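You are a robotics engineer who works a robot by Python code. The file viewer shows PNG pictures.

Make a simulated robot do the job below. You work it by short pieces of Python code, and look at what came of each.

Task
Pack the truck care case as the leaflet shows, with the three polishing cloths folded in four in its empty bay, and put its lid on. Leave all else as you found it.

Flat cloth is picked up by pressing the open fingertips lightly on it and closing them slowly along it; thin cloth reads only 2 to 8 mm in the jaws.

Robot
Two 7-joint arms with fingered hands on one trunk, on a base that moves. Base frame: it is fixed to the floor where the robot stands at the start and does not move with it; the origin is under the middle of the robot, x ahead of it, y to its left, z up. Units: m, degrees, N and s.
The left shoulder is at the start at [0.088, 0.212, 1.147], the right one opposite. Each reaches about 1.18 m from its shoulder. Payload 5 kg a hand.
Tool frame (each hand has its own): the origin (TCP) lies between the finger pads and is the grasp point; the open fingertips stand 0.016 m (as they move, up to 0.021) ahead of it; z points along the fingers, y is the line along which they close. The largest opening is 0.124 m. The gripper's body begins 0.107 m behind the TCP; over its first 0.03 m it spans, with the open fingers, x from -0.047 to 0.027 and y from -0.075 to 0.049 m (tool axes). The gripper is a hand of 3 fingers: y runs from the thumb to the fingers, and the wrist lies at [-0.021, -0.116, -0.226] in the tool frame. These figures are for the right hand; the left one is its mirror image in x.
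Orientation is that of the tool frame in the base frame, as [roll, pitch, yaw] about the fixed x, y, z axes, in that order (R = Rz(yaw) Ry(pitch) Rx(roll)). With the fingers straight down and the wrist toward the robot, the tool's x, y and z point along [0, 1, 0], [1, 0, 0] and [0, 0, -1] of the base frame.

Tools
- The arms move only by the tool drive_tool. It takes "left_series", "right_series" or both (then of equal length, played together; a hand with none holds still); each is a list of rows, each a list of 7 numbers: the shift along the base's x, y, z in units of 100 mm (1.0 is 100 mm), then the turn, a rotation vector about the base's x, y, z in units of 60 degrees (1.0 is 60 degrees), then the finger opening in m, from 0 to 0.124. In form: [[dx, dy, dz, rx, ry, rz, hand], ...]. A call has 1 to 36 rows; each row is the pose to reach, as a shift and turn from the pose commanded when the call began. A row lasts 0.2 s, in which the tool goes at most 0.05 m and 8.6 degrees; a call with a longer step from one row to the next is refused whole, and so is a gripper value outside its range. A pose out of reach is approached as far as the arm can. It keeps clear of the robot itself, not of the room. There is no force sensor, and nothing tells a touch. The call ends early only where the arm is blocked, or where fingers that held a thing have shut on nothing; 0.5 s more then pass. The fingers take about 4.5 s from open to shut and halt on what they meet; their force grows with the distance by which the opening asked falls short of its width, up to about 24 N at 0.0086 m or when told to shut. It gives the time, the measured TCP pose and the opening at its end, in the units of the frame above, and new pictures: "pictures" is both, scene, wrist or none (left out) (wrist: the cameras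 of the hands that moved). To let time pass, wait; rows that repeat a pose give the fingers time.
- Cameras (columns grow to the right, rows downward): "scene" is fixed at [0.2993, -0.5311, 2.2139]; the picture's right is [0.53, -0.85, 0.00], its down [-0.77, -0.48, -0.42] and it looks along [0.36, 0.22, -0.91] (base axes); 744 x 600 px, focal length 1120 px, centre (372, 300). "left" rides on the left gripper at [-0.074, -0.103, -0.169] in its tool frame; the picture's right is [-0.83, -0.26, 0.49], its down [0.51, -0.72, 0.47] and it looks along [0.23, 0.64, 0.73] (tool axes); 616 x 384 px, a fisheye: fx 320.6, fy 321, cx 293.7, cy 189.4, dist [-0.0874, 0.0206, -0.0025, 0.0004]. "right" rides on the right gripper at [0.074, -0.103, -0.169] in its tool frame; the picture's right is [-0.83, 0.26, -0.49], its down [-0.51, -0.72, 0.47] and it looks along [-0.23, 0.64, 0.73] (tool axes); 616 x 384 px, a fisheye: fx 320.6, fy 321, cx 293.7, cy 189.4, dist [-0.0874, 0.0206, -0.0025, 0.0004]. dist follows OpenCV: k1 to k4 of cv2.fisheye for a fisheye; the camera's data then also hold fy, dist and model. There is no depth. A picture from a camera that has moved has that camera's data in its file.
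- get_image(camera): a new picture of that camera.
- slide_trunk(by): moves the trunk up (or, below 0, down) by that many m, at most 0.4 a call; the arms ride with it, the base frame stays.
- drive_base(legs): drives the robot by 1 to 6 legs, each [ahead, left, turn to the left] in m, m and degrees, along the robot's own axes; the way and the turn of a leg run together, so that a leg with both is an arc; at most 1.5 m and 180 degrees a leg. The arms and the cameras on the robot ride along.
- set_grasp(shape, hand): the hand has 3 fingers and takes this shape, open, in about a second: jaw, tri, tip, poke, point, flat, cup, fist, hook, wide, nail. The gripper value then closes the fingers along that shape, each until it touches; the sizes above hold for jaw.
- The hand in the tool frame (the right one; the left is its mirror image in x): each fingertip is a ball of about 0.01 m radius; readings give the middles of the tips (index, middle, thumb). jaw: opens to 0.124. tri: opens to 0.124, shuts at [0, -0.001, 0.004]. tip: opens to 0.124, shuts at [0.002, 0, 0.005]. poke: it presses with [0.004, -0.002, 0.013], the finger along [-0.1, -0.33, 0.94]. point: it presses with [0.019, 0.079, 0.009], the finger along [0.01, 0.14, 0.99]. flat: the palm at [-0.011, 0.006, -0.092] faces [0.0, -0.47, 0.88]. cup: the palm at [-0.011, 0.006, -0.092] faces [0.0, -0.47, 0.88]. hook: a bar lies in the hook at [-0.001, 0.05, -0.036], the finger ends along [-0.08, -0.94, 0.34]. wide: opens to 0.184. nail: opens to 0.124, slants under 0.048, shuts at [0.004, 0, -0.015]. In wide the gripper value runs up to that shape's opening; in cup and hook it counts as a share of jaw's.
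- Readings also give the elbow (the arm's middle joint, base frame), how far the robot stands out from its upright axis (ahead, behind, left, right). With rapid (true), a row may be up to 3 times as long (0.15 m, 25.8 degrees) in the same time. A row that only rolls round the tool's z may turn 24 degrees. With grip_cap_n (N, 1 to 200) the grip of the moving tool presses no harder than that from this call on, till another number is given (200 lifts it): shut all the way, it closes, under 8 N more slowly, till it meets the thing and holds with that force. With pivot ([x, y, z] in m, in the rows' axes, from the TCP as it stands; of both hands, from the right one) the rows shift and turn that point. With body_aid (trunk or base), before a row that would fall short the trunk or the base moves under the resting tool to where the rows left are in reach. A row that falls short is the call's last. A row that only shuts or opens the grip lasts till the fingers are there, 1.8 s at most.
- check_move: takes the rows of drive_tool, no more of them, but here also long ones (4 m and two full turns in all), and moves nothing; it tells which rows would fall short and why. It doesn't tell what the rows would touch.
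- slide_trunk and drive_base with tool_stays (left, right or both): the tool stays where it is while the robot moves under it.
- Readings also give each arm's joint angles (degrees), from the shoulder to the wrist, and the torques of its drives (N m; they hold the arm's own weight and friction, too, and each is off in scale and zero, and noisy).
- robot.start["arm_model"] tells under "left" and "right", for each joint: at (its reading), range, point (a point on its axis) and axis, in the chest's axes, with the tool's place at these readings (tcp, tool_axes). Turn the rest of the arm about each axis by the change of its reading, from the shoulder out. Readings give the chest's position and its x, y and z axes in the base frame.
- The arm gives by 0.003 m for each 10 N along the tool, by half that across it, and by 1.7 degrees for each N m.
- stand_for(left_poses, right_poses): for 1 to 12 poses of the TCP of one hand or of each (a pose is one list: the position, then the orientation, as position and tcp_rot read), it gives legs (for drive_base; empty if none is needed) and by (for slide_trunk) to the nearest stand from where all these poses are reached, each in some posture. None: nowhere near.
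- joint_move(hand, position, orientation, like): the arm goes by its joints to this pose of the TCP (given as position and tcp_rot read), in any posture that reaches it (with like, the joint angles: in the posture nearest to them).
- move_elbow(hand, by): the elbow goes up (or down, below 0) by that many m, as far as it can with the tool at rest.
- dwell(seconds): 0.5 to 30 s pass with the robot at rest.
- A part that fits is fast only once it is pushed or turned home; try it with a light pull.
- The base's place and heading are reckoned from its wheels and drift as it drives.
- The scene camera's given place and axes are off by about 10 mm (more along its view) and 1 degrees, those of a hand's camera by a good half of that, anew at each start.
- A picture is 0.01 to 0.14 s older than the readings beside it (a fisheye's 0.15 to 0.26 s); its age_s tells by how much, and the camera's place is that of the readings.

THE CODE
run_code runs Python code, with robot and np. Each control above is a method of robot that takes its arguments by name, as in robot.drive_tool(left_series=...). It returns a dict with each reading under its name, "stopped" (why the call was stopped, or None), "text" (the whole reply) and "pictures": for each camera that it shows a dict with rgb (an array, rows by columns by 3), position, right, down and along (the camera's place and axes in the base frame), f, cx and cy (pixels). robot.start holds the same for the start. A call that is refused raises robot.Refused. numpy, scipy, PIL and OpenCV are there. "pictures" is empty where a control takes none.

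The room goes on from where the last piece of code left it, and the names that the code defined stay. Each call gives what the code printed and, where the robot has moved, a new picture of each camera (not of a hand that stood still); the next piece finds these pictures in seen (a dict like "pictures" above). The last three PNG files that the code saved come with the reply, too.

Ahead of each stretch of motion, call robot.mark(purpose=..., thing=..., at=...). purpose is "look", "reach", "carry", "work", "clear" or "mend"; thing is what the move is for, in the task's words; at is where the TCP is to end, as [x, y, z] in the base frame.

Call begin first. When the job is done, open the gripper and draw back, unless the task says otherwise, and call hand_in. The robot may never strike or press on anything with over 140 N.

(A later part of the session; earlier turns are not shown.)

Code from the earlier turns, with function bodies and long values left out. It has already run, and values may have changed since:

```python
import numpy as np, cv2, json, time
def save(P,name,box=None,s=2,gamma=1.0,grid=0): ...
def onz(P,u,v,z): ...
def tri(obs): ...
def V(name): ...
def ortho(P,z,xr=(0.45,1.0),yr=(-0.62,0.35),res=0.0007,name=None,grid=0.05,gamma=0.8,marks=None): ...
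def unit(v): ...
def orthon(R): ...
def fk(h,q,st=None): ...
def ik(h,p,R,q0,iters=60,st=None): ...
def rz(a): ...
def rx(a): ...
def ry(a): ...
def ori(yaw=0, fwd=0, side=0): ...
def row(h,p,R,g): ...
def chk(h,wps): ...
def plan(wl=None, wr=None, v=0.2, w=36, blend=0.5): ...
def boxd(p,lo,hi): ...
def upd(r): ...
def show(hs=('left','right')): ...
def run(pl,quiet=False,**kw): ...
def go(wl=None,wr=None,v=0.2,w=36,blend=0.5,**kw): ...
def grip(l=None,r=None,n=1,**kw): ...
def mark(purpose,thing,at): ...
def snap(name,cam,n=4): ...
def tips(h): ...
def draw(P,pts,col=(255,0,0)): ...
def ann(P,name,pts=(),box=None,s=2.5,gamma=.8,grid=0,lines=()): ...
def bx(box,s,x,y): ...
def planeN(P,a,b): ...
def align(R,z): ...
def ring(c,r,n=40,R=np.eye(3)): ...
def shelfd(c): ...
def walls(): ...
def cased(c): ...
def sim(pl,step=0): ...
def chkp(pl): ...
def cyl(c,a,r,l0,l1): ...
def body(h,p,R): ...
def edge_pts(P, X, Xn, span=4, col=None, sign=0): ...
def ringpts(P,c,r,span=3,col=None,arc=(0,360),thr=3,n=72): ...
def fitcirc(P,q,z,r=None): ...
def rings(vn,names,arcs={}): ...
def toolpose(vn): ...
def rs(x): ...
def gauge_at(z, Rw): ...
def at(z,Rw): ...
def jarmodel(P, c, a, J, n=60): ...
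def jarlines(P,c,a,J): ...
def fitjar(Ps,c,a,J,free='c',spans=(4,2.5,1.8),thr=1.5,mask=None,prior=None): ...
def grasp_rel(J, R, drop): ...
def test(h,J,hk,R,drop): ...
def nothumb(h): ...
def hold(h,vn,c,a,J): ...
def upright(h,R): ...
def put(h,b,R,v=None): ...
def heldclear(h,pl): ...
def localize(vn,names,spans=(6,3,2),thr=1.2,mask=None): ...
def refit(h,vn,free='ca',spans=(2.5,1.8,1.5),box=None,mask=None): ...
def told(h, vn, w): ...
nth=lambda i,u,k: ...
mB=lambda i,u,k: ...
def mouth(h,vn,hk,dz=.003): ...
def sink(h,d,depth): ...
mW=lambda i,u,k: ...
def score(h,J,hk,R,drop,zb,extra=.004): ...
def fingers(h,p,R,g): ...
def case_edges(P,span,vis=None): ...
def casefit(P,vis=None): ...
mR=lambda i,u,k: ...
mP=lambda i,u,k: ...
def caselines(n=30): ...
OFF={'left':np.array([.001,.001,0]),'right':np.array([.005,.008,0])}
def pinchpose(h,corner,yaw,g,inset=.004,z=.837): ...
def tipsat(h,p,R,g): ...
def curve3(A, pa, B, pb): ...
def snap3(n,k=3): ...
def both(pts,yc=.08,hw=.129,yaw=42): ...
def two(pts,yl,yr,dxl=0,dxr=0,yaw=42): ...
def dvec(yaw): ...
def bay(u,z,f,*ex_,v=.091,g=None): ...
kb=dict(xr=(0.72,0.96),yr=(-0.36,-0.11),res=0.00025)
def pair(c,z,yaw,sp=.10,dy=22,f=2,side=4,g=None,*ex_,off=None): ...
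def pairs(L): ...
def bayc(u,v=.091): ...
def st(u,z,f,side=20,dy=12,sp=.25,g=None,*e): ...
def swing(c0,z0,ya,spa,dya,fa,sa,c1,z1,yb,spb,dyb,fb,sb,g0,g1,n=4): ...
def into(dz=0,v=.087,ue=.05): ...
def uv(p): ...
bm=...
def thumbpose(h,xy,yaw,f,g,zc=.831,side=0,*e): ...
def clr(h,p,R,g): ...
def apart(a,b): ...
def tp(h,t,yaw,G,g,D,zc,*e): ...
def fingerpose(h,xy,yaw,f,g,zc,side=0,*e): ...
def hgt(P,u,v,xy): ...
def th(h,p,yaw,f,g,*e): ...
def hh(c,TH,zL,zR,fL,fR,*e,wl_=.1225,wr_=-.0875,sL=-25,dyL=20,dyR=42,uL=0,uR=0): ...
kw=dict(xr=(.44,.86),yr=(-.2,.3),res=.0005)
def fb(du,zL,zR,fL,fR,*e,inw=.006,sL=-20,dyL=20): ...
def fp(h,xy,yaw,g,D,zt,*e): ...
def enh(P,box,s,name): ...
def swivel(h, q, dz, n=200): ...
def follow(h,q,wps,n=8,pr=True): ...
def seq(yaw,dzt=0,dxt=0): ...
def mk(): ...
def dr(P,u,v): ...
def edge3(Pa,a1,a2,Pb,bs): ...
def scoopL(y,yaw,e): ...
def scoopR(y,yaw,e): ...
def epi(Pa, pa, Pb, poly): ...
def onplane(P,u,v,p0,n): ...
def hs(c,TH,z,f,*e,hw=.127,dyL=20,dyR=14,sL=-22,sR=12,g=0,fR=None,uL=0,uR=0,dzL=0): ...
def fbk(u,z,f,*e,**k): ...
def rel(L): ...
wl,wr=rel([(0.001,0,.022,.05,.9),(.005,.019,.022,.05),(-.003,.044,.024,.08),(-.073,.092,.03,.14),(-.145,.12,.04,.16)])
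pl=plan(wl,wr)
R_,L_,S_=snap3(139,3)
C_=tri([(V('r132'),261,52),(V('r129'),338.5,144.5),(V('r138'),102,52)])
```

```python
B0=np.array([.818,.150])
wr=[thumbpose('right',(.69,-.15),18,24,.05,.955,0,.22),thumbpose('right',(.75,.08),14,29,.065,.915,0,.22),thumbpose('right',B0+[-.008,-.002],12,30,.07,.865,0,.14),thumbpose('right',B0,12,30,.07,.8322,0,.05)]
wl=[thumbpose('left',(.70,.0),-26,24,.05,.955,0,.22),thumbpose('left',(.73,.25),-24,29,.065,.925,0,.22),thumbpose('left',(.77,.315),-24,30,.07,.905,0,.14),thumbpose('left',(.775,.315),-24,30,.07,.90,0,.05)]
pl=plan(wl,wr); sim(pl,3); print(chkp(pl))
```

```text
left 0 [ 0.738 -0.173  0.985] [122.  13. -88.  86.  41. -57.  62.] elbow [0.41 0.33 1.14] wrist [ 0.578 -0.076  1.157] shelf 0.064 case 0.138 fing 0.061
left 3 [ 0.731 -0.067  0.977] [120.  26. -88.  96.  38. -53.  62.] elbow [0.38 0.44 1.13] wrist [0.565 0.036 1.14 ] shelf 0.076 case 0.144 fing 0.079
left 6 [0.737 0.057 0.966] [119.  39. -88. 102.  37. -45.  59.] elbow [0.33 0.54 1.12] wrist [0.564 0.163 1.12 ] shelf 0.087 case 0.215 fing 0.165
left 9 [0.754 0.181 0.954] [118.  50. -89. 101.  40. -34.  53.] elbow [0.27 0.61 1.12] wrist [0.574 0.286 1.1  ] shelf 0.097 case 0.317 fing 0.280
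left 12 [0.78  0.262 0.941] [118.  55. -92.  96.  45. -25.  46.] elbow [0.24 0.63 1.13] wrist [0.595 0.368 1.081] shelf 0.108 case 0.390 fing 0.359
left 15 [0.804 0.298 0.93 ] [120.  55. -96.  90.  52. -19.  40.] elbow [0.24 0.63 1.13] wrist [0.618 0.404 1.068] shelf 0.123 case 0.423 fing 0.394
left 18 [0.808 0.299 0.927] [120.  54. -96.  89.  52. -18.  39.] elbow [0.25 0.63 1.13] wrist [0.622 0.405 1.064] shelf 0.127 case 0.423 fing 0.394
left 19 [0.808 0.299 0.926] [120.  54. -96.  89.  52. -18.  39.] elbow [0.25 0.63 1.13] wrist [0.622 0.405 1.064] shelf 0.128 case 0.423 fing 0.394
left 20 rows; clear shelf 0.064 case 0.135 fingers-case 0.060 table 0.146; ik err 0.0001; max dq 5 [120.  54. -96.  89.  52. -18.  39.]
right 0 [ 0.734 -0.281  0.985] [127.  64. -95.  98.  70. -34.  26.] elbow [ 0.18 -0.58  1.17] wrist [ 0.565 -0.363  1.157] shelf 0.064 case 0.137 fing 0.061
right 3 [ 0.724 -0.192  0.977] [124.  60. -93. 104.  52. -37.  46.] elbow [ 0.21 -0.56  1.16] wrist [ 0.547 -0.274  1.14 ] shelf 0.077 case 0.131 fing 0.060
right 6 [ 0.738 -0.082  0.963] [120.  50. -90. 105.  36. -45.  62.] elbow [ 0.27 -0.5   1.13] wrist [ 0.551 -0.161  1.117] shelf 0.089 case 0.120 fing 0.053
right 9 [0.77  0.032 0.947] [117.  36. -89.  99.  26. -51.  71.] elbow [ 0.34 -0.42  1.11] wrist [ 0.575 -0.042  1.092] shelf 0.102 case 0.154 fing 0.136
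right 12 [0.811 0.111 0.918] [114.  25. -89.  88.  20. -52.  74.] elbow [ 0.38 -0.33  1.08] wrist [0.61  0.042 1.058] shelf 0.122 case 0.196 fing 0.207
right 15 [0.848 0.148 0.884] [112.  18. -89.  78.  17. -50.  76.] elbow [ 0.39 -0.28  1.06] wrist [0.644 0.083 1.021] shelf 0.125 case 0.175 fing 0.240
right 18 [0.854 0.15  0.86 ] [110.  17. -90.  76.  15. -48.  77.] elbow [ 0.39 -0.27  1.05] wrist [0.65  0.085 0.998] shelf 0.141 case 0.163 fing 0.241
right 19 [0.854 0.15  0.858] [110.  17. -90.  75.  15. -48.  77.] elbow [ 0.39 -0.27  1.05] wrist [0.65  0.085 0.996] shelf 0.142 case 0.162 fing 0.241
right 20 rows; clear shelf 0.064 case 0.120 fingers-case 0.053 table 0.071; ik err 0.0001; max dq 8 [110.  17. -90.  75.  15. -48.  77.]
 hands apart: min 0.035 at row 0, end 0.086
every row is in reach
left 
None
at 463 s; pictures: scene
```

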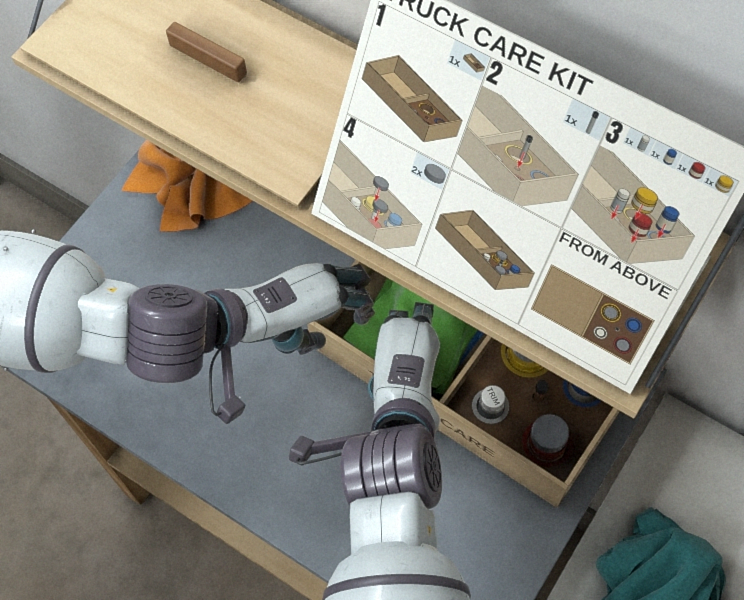

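```python
wl=[thumbpose('left',(.70,.0),-26,24,.05,.955,0,.22),thumbpose('left',(.73,.235),-24,29,.065,.925,0,.22),thumbpose('left',(.775,.285),-24,30,.07,.895,0,.14),thumbpose('left',(.783,.285),-24,30,.07,.885,0,.05)]
pl=plan(wl,wr); sim(pl,0)
mark('reach','orange polishing cloth',wr[-1][0])
r=run(pl)
print(tips('right'))
R_,L_,S_=snap3(140,3)
save(L_,'l140.png',None,2); save(R_,'r140.png',None,2)
ortho(S_,.845,name='b140.png',marks=bm,**kb)
```

```text
left 19 rows; clear shelf 0.064 case 0.136 fingers-case 0.060 table 0.125; ik err 0.0001; max dq 5 [117.  51. -94.  88.  46. -19.  44.]
right 19 rows; clear shelf 0.064 case 0.121 fingers-case 0.051 table 0.071; ik err 0.0001; max dq 8 [110.  17. -90.  75.  15. -48.  77.]
 hands apart: min 0.035 at row 0, end 0.054
t 467.2 chest [-0.0812, 0.0503, 1.1641]
left pos [0.8156 0.2694 0.9118] dev mm [-0.6  0.6  0.6] deg [0.  0.1 0.1] grip 0.0683 q [117.1, 51.3, -94.1, 88.4, 46.0, -19.6, 44.4] elbow [0.2621, 0.612, 1.118] tau [38.1, 2.45, 23.32, -0.1, -0.45, 1.27, -0.09]
right pos [0.8537 0.1506 0.8602] dev mm [-0.6  0.1  1.8] deg [-0.2  0.1  0.1] grip 0.069 q [109.8, 17.2, -88.9, 75.4, 14.8, -48.0, 76.0] elbow [0.391, -0.27, 1.0491] tau [52.79, 0.07, 20.93, 1.49, -0.9, 0.61, -0.22]
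[[0.8923 0.171  0.8786]
 [0.896  0.1471 0.8777]
 [0.8177 0.1424 0.8344]]
at 467 s; pictures: scene, right, left, l140.png, r140.png, b140.png
```

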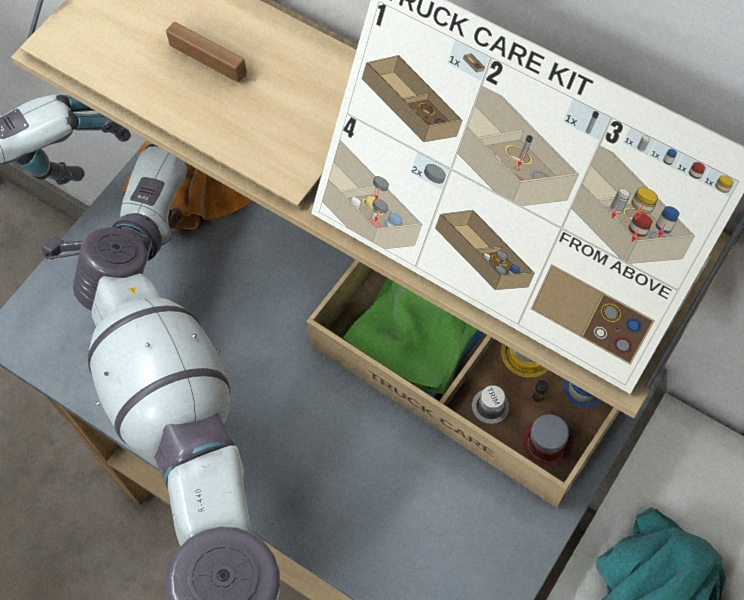

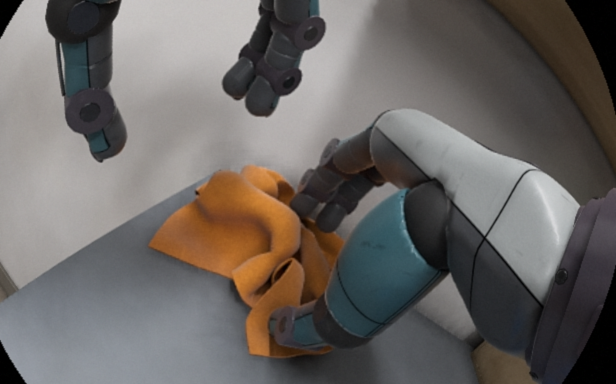

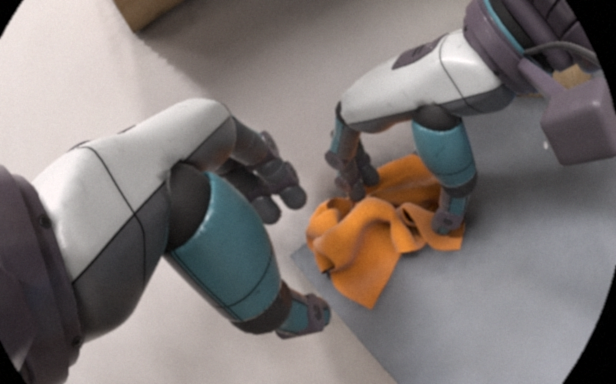

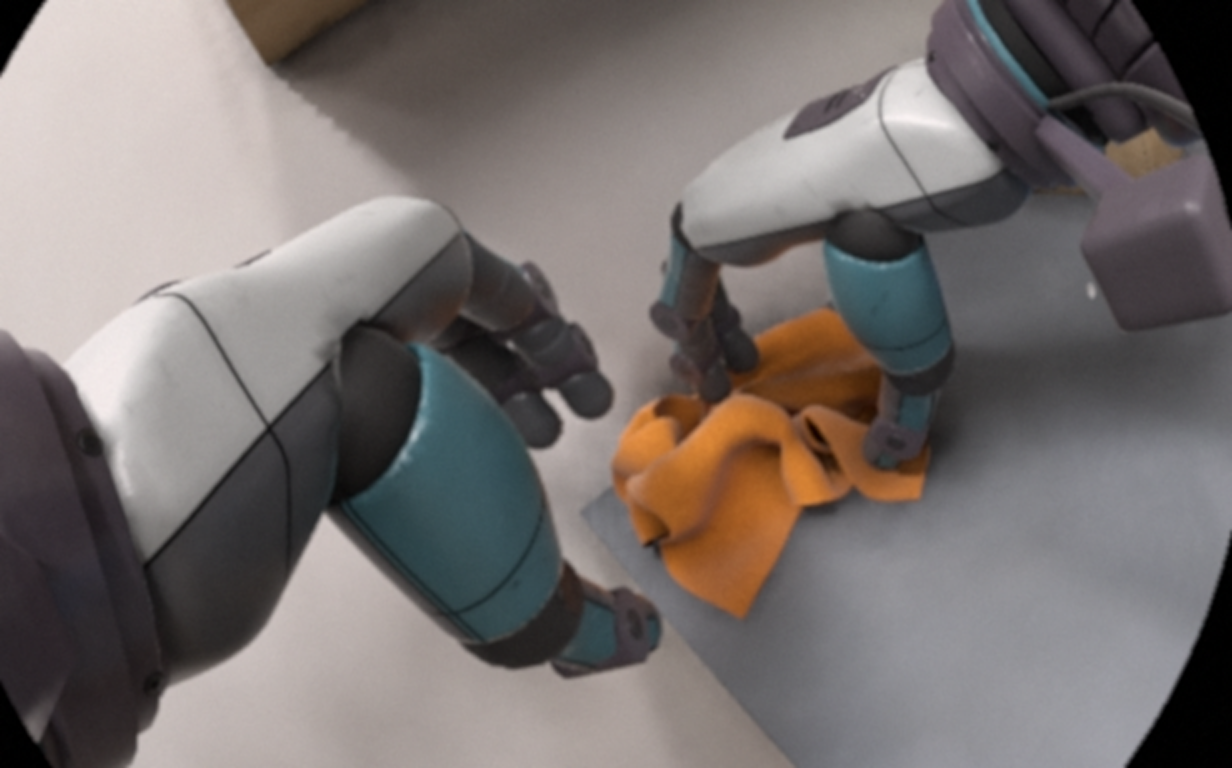

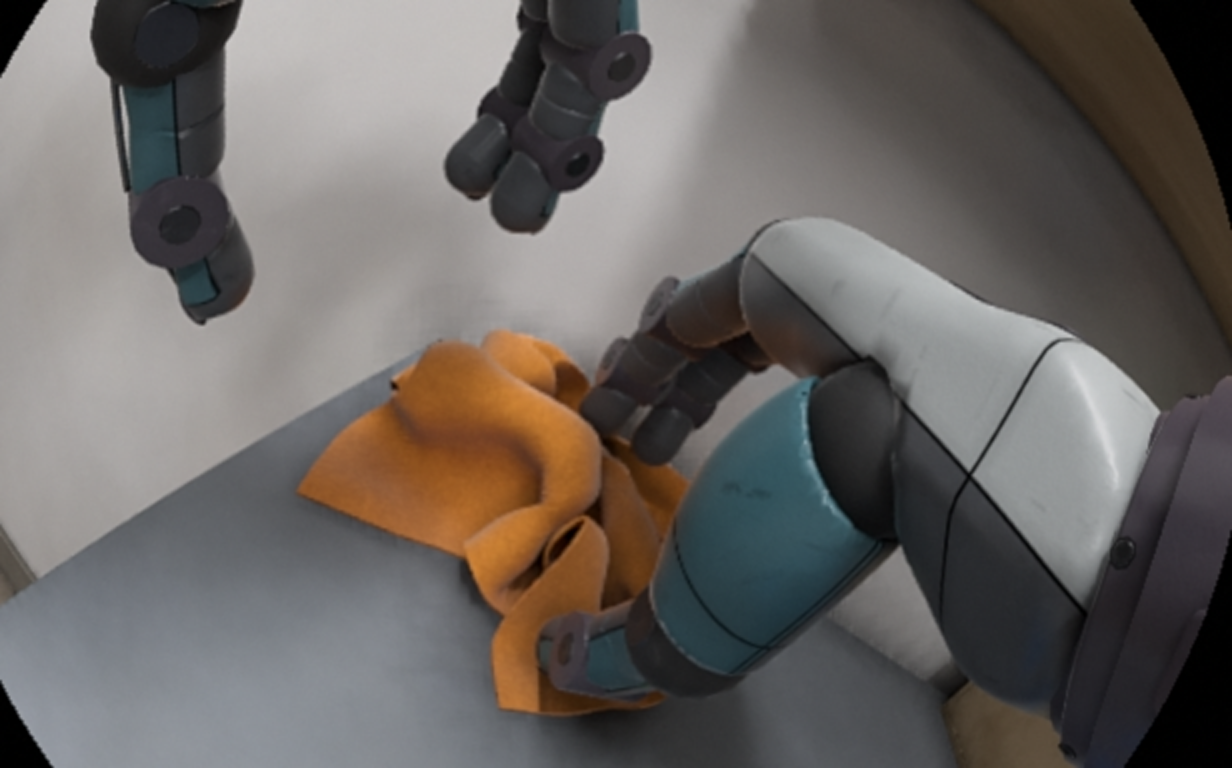

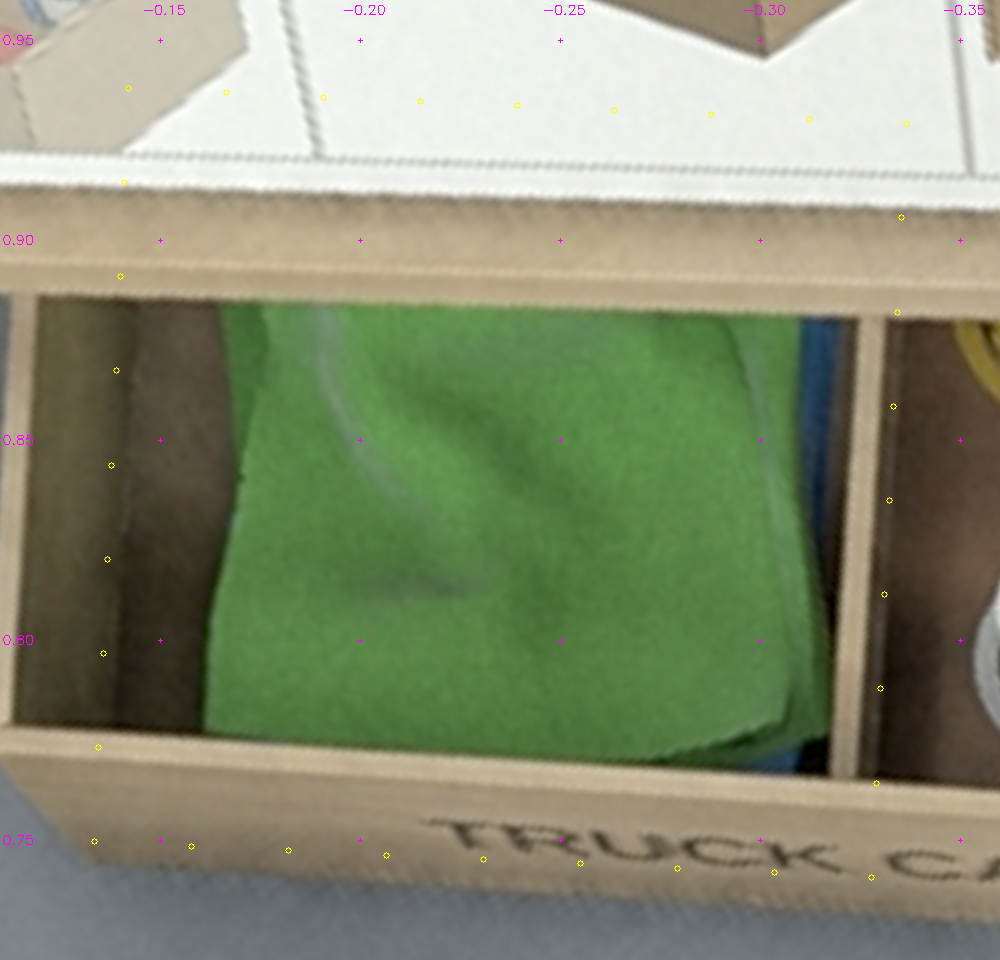

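```python
B1=np.array([.745,.080])
wr=[thumbpose('right',B0+[-.003,-.003],12,30,.07,.8313,0,.03),thumbpose('right',B1,18,28,.06,.8313,0,.08)]
pl=plan(None,wr); sim(pl,0)
mark('work','orange polishing cloth',wr[-1][0])
r=run(pl)
print(tips('right'))
R_,L_,S_=snap3(141,3)
save(L_,'l141.png',None,2); save(R_,'r141.png',None,2)
kw2=dict(kw); kw2['xr']=(.55,.97)
ortho(S_,.8215,name='o141.png',**kw2)
```

```text
right 10 rows; clear shelf 0.143 case 0.148 fingers-case 0.169 table 0.069; ik err 0.0002; max dq 3 [110.  31. -90.  93.  17. -47.  74.]
 hands apart: min 0.055 at row 0, end 0.125
t 469.6 chest [-0.0812, 0.0505, 1.1636]
right pos [0.7768 0.0833 0.8571] dev mm [-0.2  0.1  3.3] deg [ 0.3  0.2 -0.1] grip 0.0594 q [110.0, 30.6, -90.4, 92.8, 17.4, -46.7, 74.4] elbow [0.3539, -0.3751, 1.0569] tau [45.49, 1.96, 19.33, 0.66, -0.51, 0.38, -0.44]
[[0.8094 0.1072 0.8717]
 [0.8172 0.0837 0.8714]
 [0.7444 0.0734 0.8348]]
at 470 s; pictures: scene, right, l141.png, r141.png, o141.png
```

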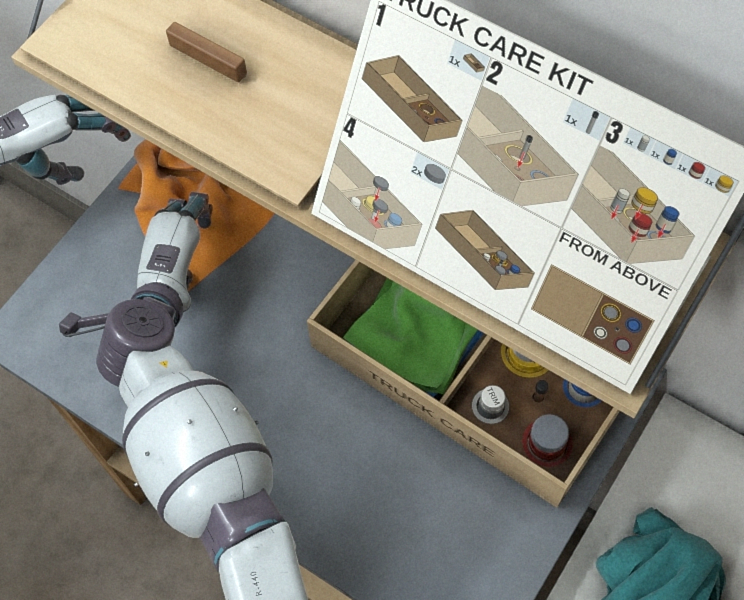

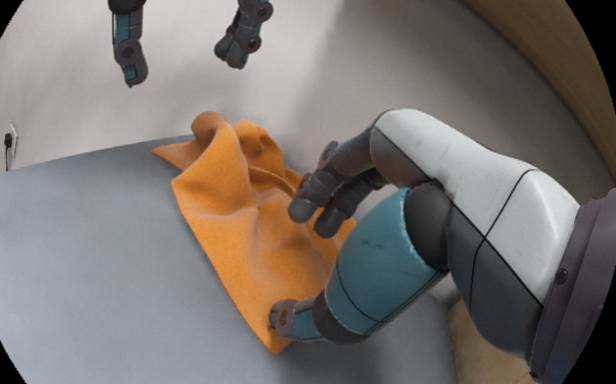

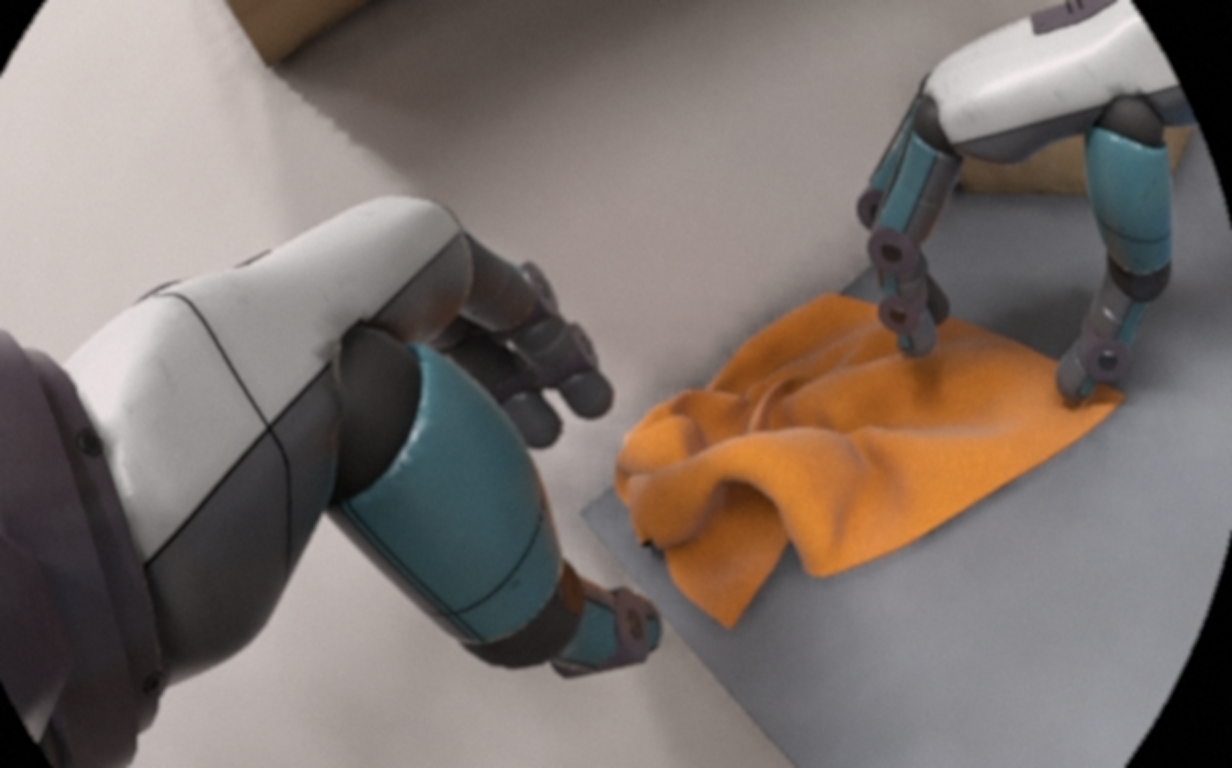

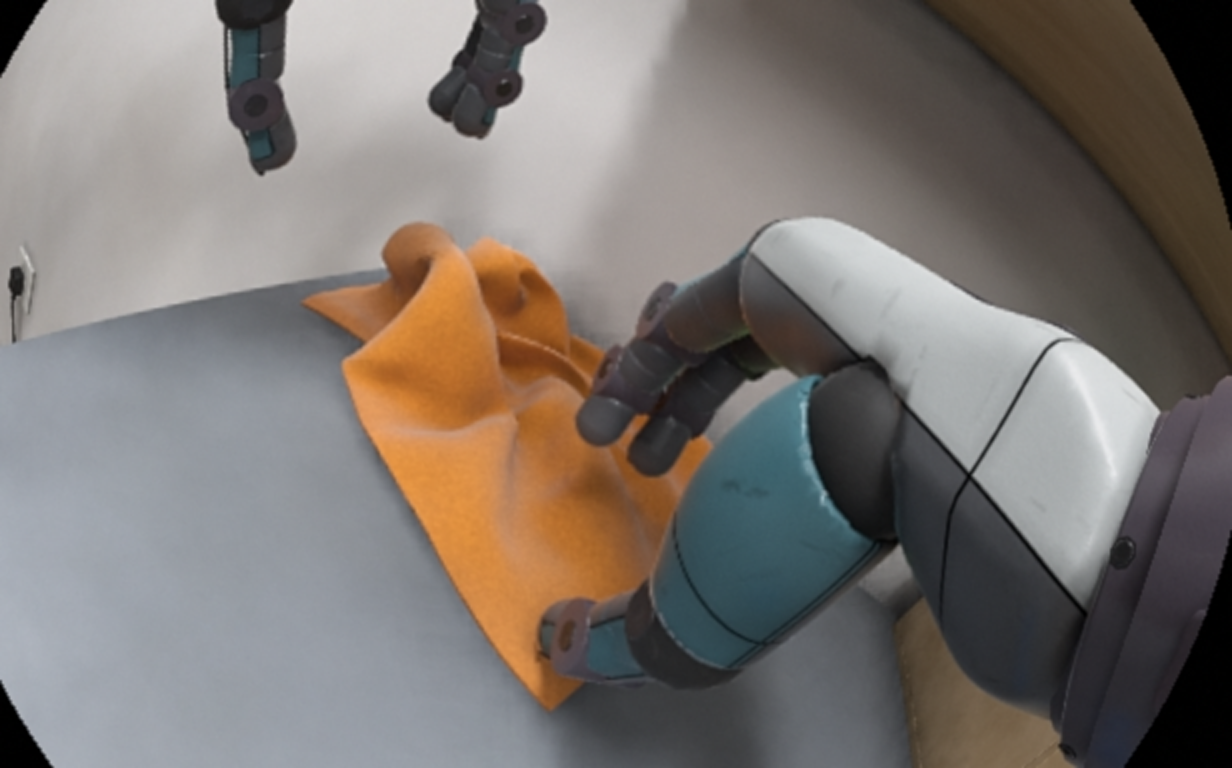

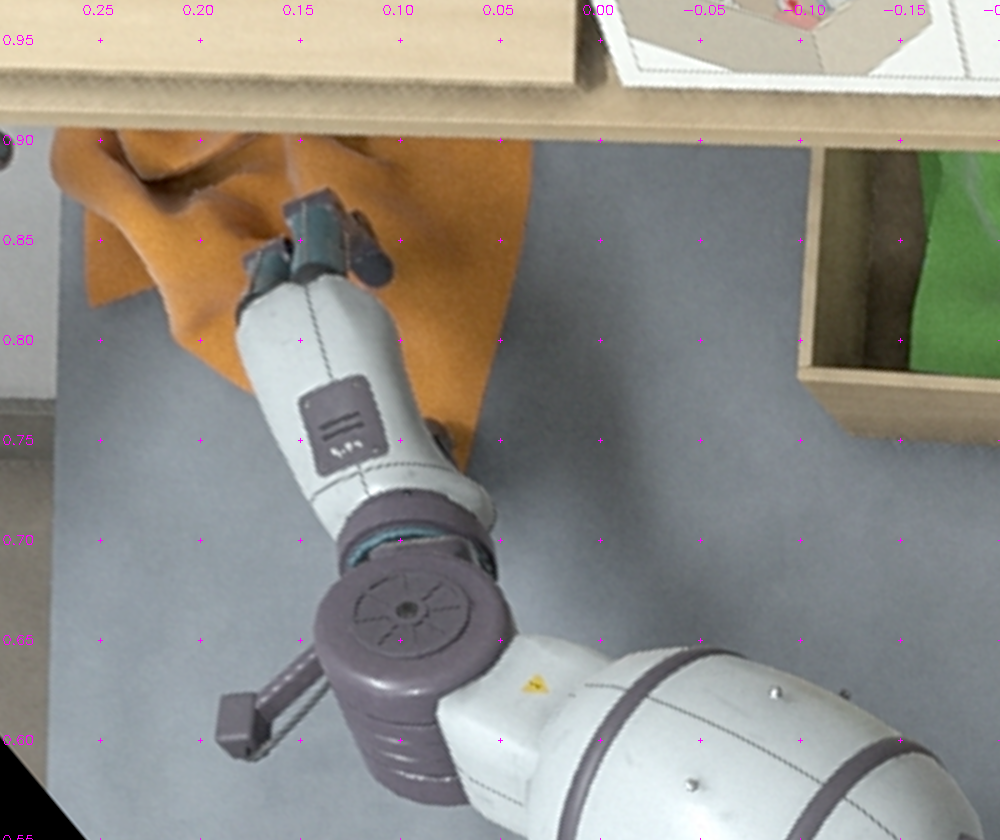

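```python
print('A',tri([(L_,364.5,314),(R_,151.5,150.5)]))
print('A near edge',onz(L_,393,272,.8225),'left edge',onz(L_,336,290,.8225),onz(L_,331,277,.8225))
print('B',tri([(L_,562.5,199.5),(R_,275,355)]), tips('right')[2]+OFF['right'])
print('fold tip',tri([(L_,405,286),(R_,171,183)]))
for P,n in ((L_,'l141z.png'),):
    ann(P,n,pts=[np.array([.834,.240,.8225])],box=(290,170,470,330),s=6,gamma=.7,grid=10)
```

```text
A (array([0.8234, 0.2564, 0.819 ]), [array([-0.5, -1.2]), array([-1.1,  0.6])])
A near edge [0.8339 0.2122 0.8225] left edge [0.8712 0.2593 0.8225] [0.8941 0.2532 0.8225]
B (array([0.7268, 0.0706, 0.8166]), [array([-0.6, -1.3]), array([-1.8,  1. ])]) [0.7446 0.0807 0.8348]
fold tip (array([0.8143, 0.2156, 0.8156]), [array([0.6, 1.5]), array([ 1.4, -0.8])])
at 470 s; pictures: l141z.png
```

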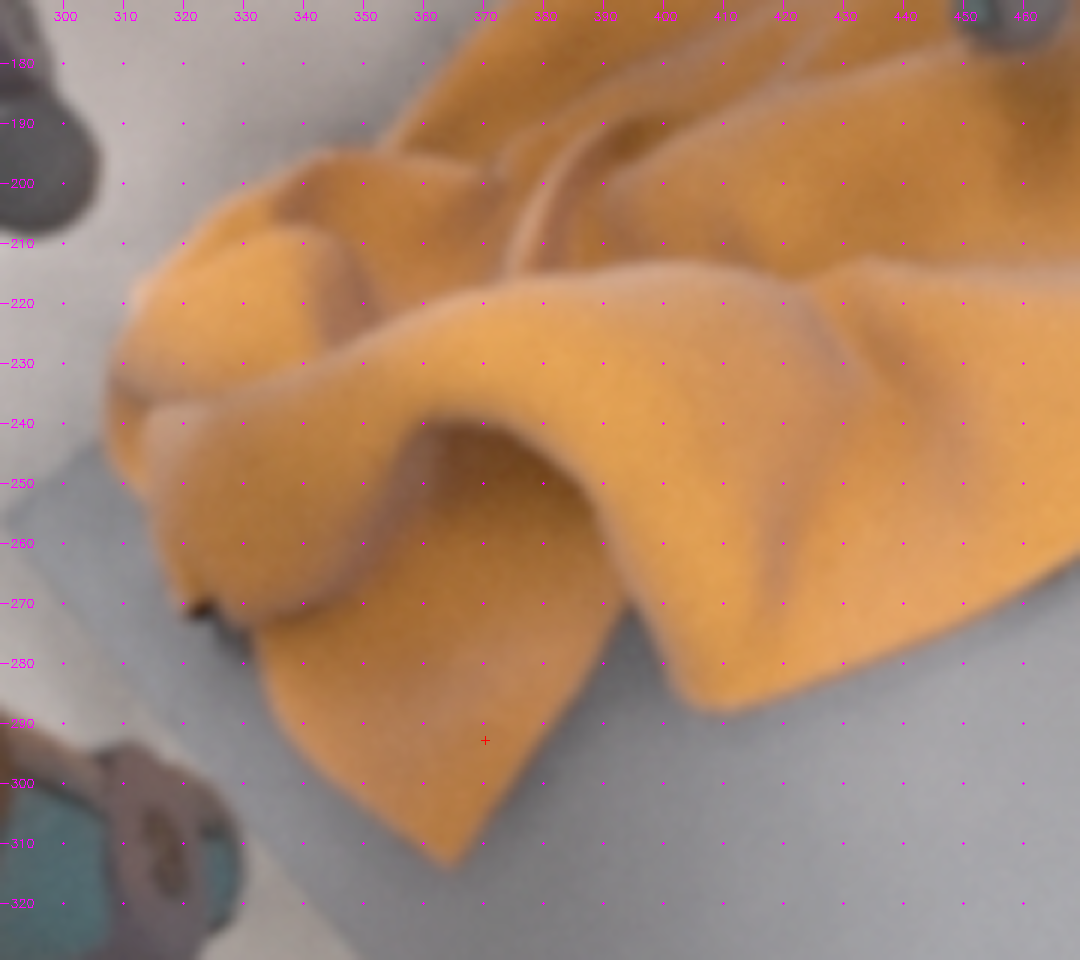

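```python
A0=np.array([.840,.2415])
wl=[thumbpose('left',(.822,.254),-24,34,.078,.853,0,.10),thumbpose('left',A0,-24,34,.078,.838,0,.05),thumbpose('left',A0,-24,34,.078,.8302,0,.03)]
pl=plan(wl,None); sim(pl,0)
mark('reach','orange polishing cloth',wl[-1][0])
r=run(pl)
print(tips('left'))
R_,L_,S_=snap3(142,2)
save(L_,'l142.png',None,2); save(R_,'r142.png',None,2)
```

```text
left 10 rows; clear shelf 0.138 case 0.343 fingers-case 0.318 table 0.068; ik err 0.0002; max dq 3 [108.  42. -87.  77.  35. -15.  49.]
 hands apart: min 0.104 at row 9, end 0.104
t 472.1 chest [-0.0817, 0.0504, 1.1637]
left pos [0.8741 0.2253 0.8633] dev mm [-0.3  0.6  2.1] deg [-0.   0.2 -0.1] grip 0.0762 q [108.2, 42.2, -86.8, 76.6, 36.4, -14.8, 47.4] elbow [0.304, 0.556, 1.06] tau [39.68, 6.08, 21.56, 2.42, -0.35, 1.1, -0.15]
[[0.9078 0.1959 0.8861]
 [0.9178 0.2202 0.8867]
 [0.8384 0.2411 0.8338]]
at 472 s; pictures: scene, left, l142.png, r142.png
```

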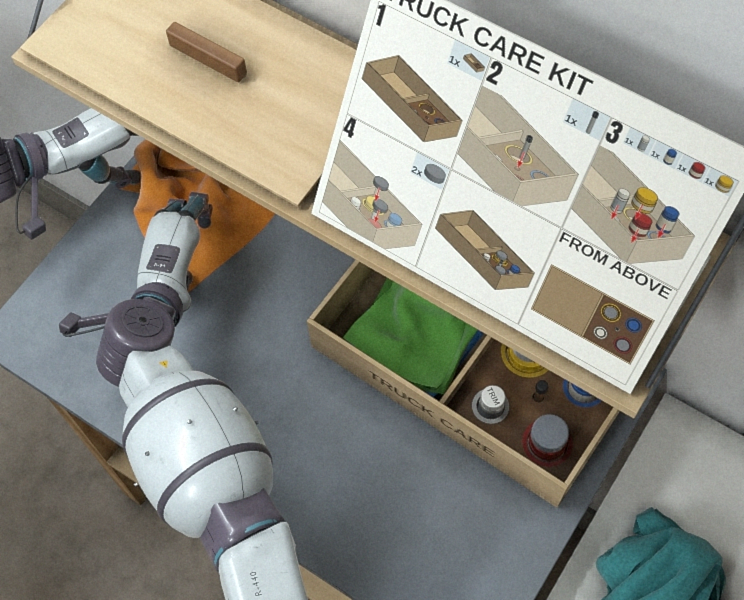

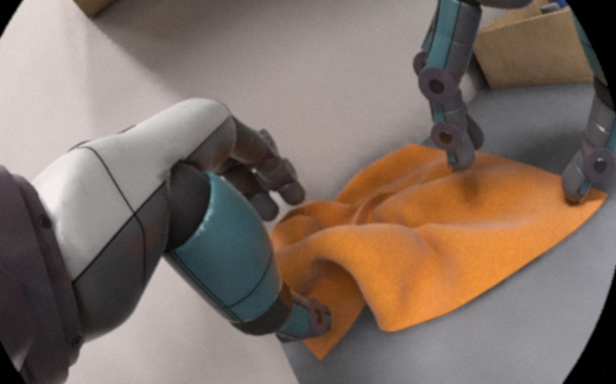

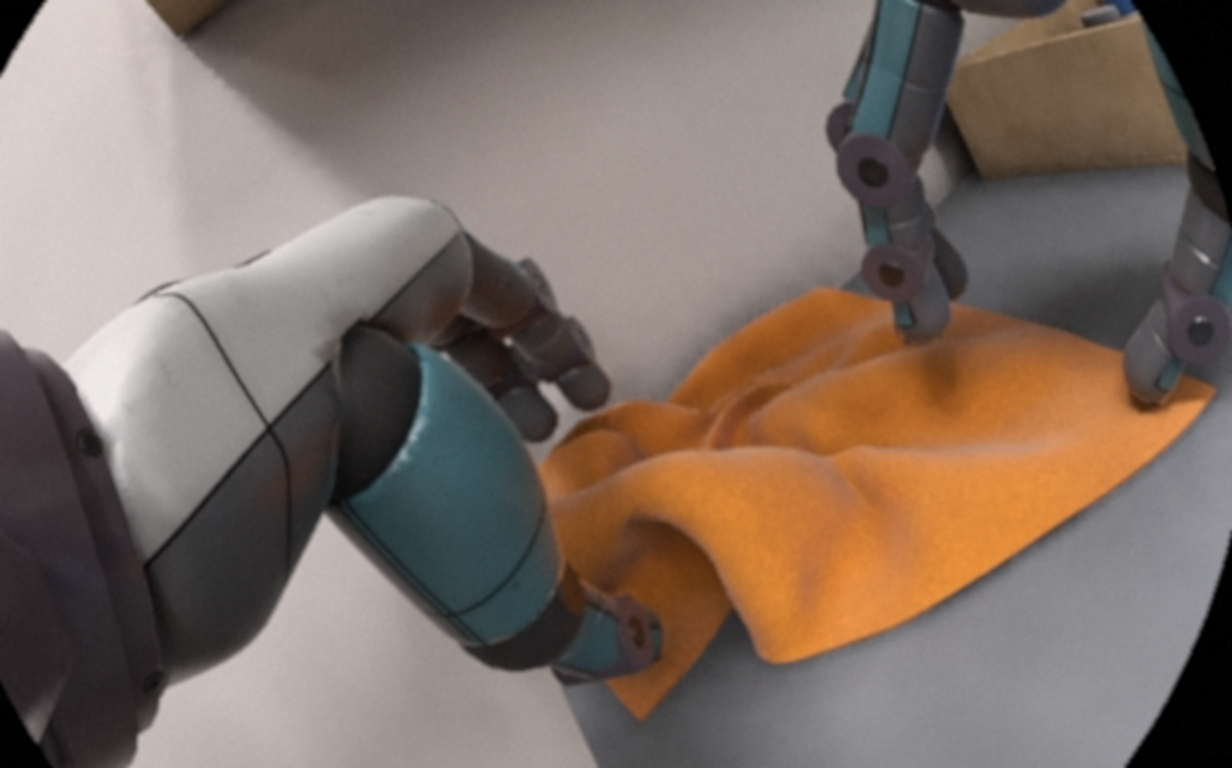

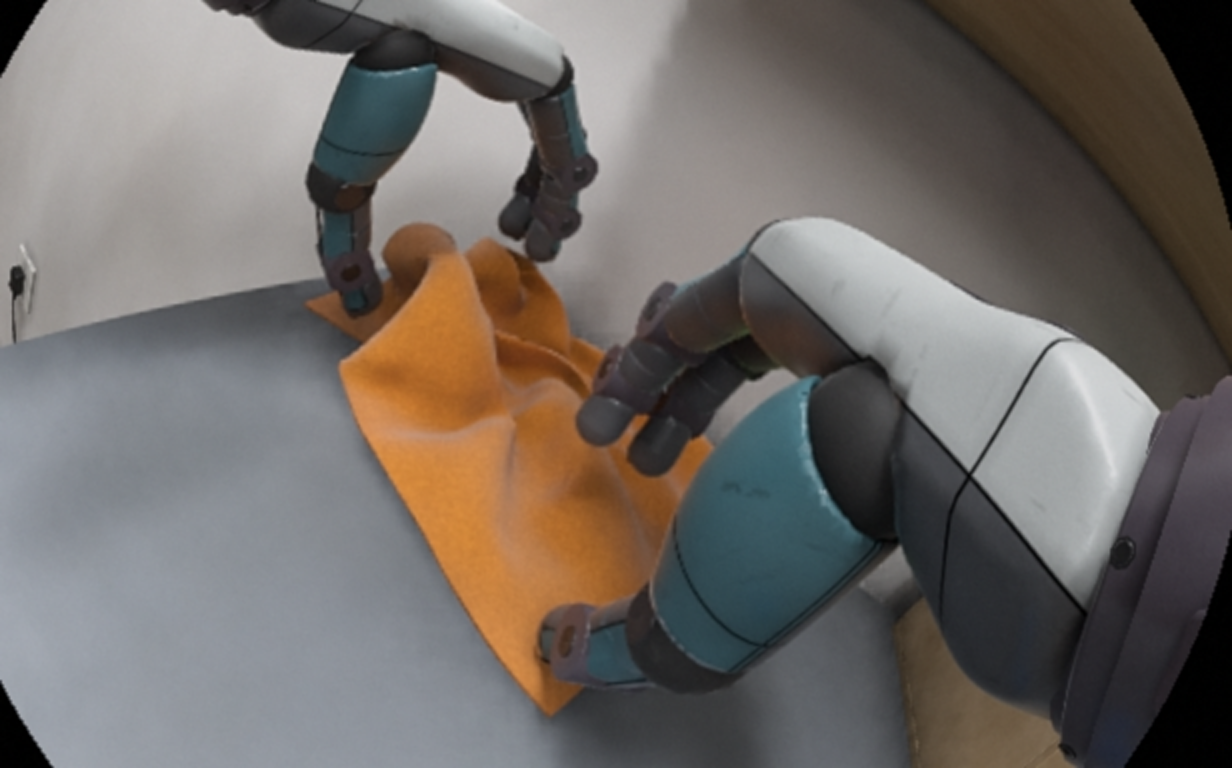

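```python
LP=[(.815,.243),(.69,.215),(.562,.190)]; RP=[(.678,.022),(.607,-.031),(.556,-.069)]
print([round(np.hypot(a[0]-b[0],a[1]-b[1]),3) for a,b in zip(LP,RP)])
wl=[thumbpose('left',LP[0],-24,32,.075,.8298,0,.08),thumbpose('left',LP[1],-26,24,.068,.8298,0,.10),thumbpose('left',LP[2],-28,14,.06,.8298,0,.10)]
wr=[thumbpose('right',RP[0],17,25,.06,.8315,0,.08),thumbpose('right',RP[1],14,20,.06,.8315,0,.10),thumbpose('right',RP[2],11,14,.06,.8315,0,.10)]
pl=plan(wl,wr); sim(pl,4)
```

```text
[np.float64(0.26), np.float64(0.26), np.float64(0.259)]
left 0 [0.874 0.225 0.861] [108.  42. -86.  77.  36. -15.  48.] elbow [0.3  0.56 1.06] wrist [0.68  0.335 0.984] shelf 0.150 case 0.343 fing 0.319
left 4 [0.858 0.226 0.86 ] [108.  44. -86.  80.  36. -17.  48.] elbow [0.3  0.57 1.06] wrist [0.666 0.334 0.987] shelf 0.153 case 0.343 fing 0.319
left 8 [0.813 0.218 0.857] [108.  47. -87.  88.  36. -22.  49.] elbow [0.28 0.59 1.06] wrist [0.629 0.325 0.995] shelf 0.164 case 0.331 fing 0.308
left 12 [0.739 0.2   0.852] [108.  51. -87.  99.  36. -30.  50.] elbow [0.25 0.61 1.07] wrist [0.568 0.307 1.008] shelf 0.195 case 0.310 fing 0.286
left 16 [0.665 0.185 0.848] [109.  54. -89. 110.  38. -38.  51.] elbow [0.24 0.63 1.08] wrist [0.51  0.287 1.022] shelf 0.221 case 0.302 fing 0.273
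left 20 [0.599 0.172 0.844] [110.  56. -90. 118.  40. -45.  52.] elbow [0.22 0.64 1.09] wrist [0.46  0.269 1.034] shelf 0.253 case 0.306 fing 0.277
left 21 [0.595 0.171 0.843] [110.  56. -90. 118.  41. -45.  52.] elbow [0.22 0.64 1.09] wrist [0.458 0.268 1.034] shelf 0.255 case 0.307 fing 0.278
left 22 rows; clear shelf 0.150 case 0.302 fingers-case 0.273 table 0.068; ik err 0.0002; max dq 3 [110.  56. -90. 118.  41. -45.  52.]
right 0 [0.775 0.081 0.854] [110.  31. -91.  93.  17. -47.  74.] elbow [ 0.35 -0.38  1.06] wrist [ 0.584 -0.003  0.999] shelf 0.181 case 0.147 fing 0.168
right 4 [0.734 0.045 0.853] [110.  36. -91. 101.  18. -50.  75.] elbow [ 0.33 -0.42  1.06] wrist [ 0.547 -0.036  1.005] shelf 0.199 case 0.132 fing 0.148
right 8 [0.691 0.009 0.851] [110.  42. -91. 108.  20. -53.  75.] elbow [ 0.3  -0.46  1.07] wrist [ 0.509 -0.066  1.012] shelf 0.209 case 0.119 fing 0.120
right 12 [ 0.651 -0.023  0.849] [111.  47. -92. 114.  23. -57.  75.] elbow [ 0.28 -0.48  1.08] wrist [ 0.474 -0.09   1.02 ] shelf 0.224 case 0.116 fing 0.101
right 16 [ 0.62  -0.048  0.847] [111.  50. -92. 118.  26. -59.  74.] elbow [ 0.26 -0.5   1.08] wrist [ 0.451 -0.107  1.028] shelf 0.238 case 0.122 fing 0.098
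right 20 [ 0.595 -0.068  0.845] [112.  52. -93. 121.  29. -62.  74.] elbow [ 0.25 -0.52  1.09] wrist [ 0.435 -0.121  1.036] shelf 0.251 case 0.132 fing 0.105
right 21 [ 0.593 -0.069  0.845] [112.  53. -93. 121.  30. -62.  74.] elbow [ 0.25 -0.52  1.09] wrist [ 0.434 -0.122  1.036] shelf 0.251 case 0.133 fing 0.105
right 22 rows; clear shelf 0.181 case 0.115 fingers-case 0.098 table 0.069; ik err 0.0002; max dq 2 [112.  53. -93. 121.  30. -62.  74.]
 hands apart: min 0.107 at row 0, end 0.152
at 472 s; pictures: none, as the robot has not moved
```

```python
mark('work','orange polishing cloth',wl[-1][0])
r=run(pl)
print(tips('left')[2],tips('right')[2])
R_,L_,S_=snap3(143,3)
save(L_,'l143.png',None,2); save(R_,'r143.png',None,2)
kw2['xr']=(.48,.92)
ortho(S_,.8215,name='o143.png',**kw2)
```

```text
t 477.0 chest [-0.0818, 0.0506, 1.1641]
left pos [0.5938 0.1719 0.8468] dev mm [-1.   0.9  3.3] deg [-0.1  0.   0.2] grip 0.061 q [110.6, 56.7, -90.5, 118.4, 40.7, -45.3, 52.7] elbow [0.223, 0.6409, 1.0911] tau [27.16, 4.65, 18.71, 1.75, -0.17, 0.55, -0.37]
right pos [ 0.5923 -0.0689  0.849 ] dev mm [-1.1  0.1  3.8] deg [ 0.1 -0.1 -0. ] grip 0.0606 q [112.4, 52.7, -93.0, 121.7, 29.9, -61.8, 74.2] elbow [0.2469, -0.5209, 1.0939] tau [33.96, 3.64, 17.64, 0.57, -0.54, 0.11, -0.54]
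[0.5601 0.1903 0.8336] [ 0.5536 -0.0761  0.8352]
at 477 s; pictures: scene, right, left, l143.png, r143.png, o143.png
```

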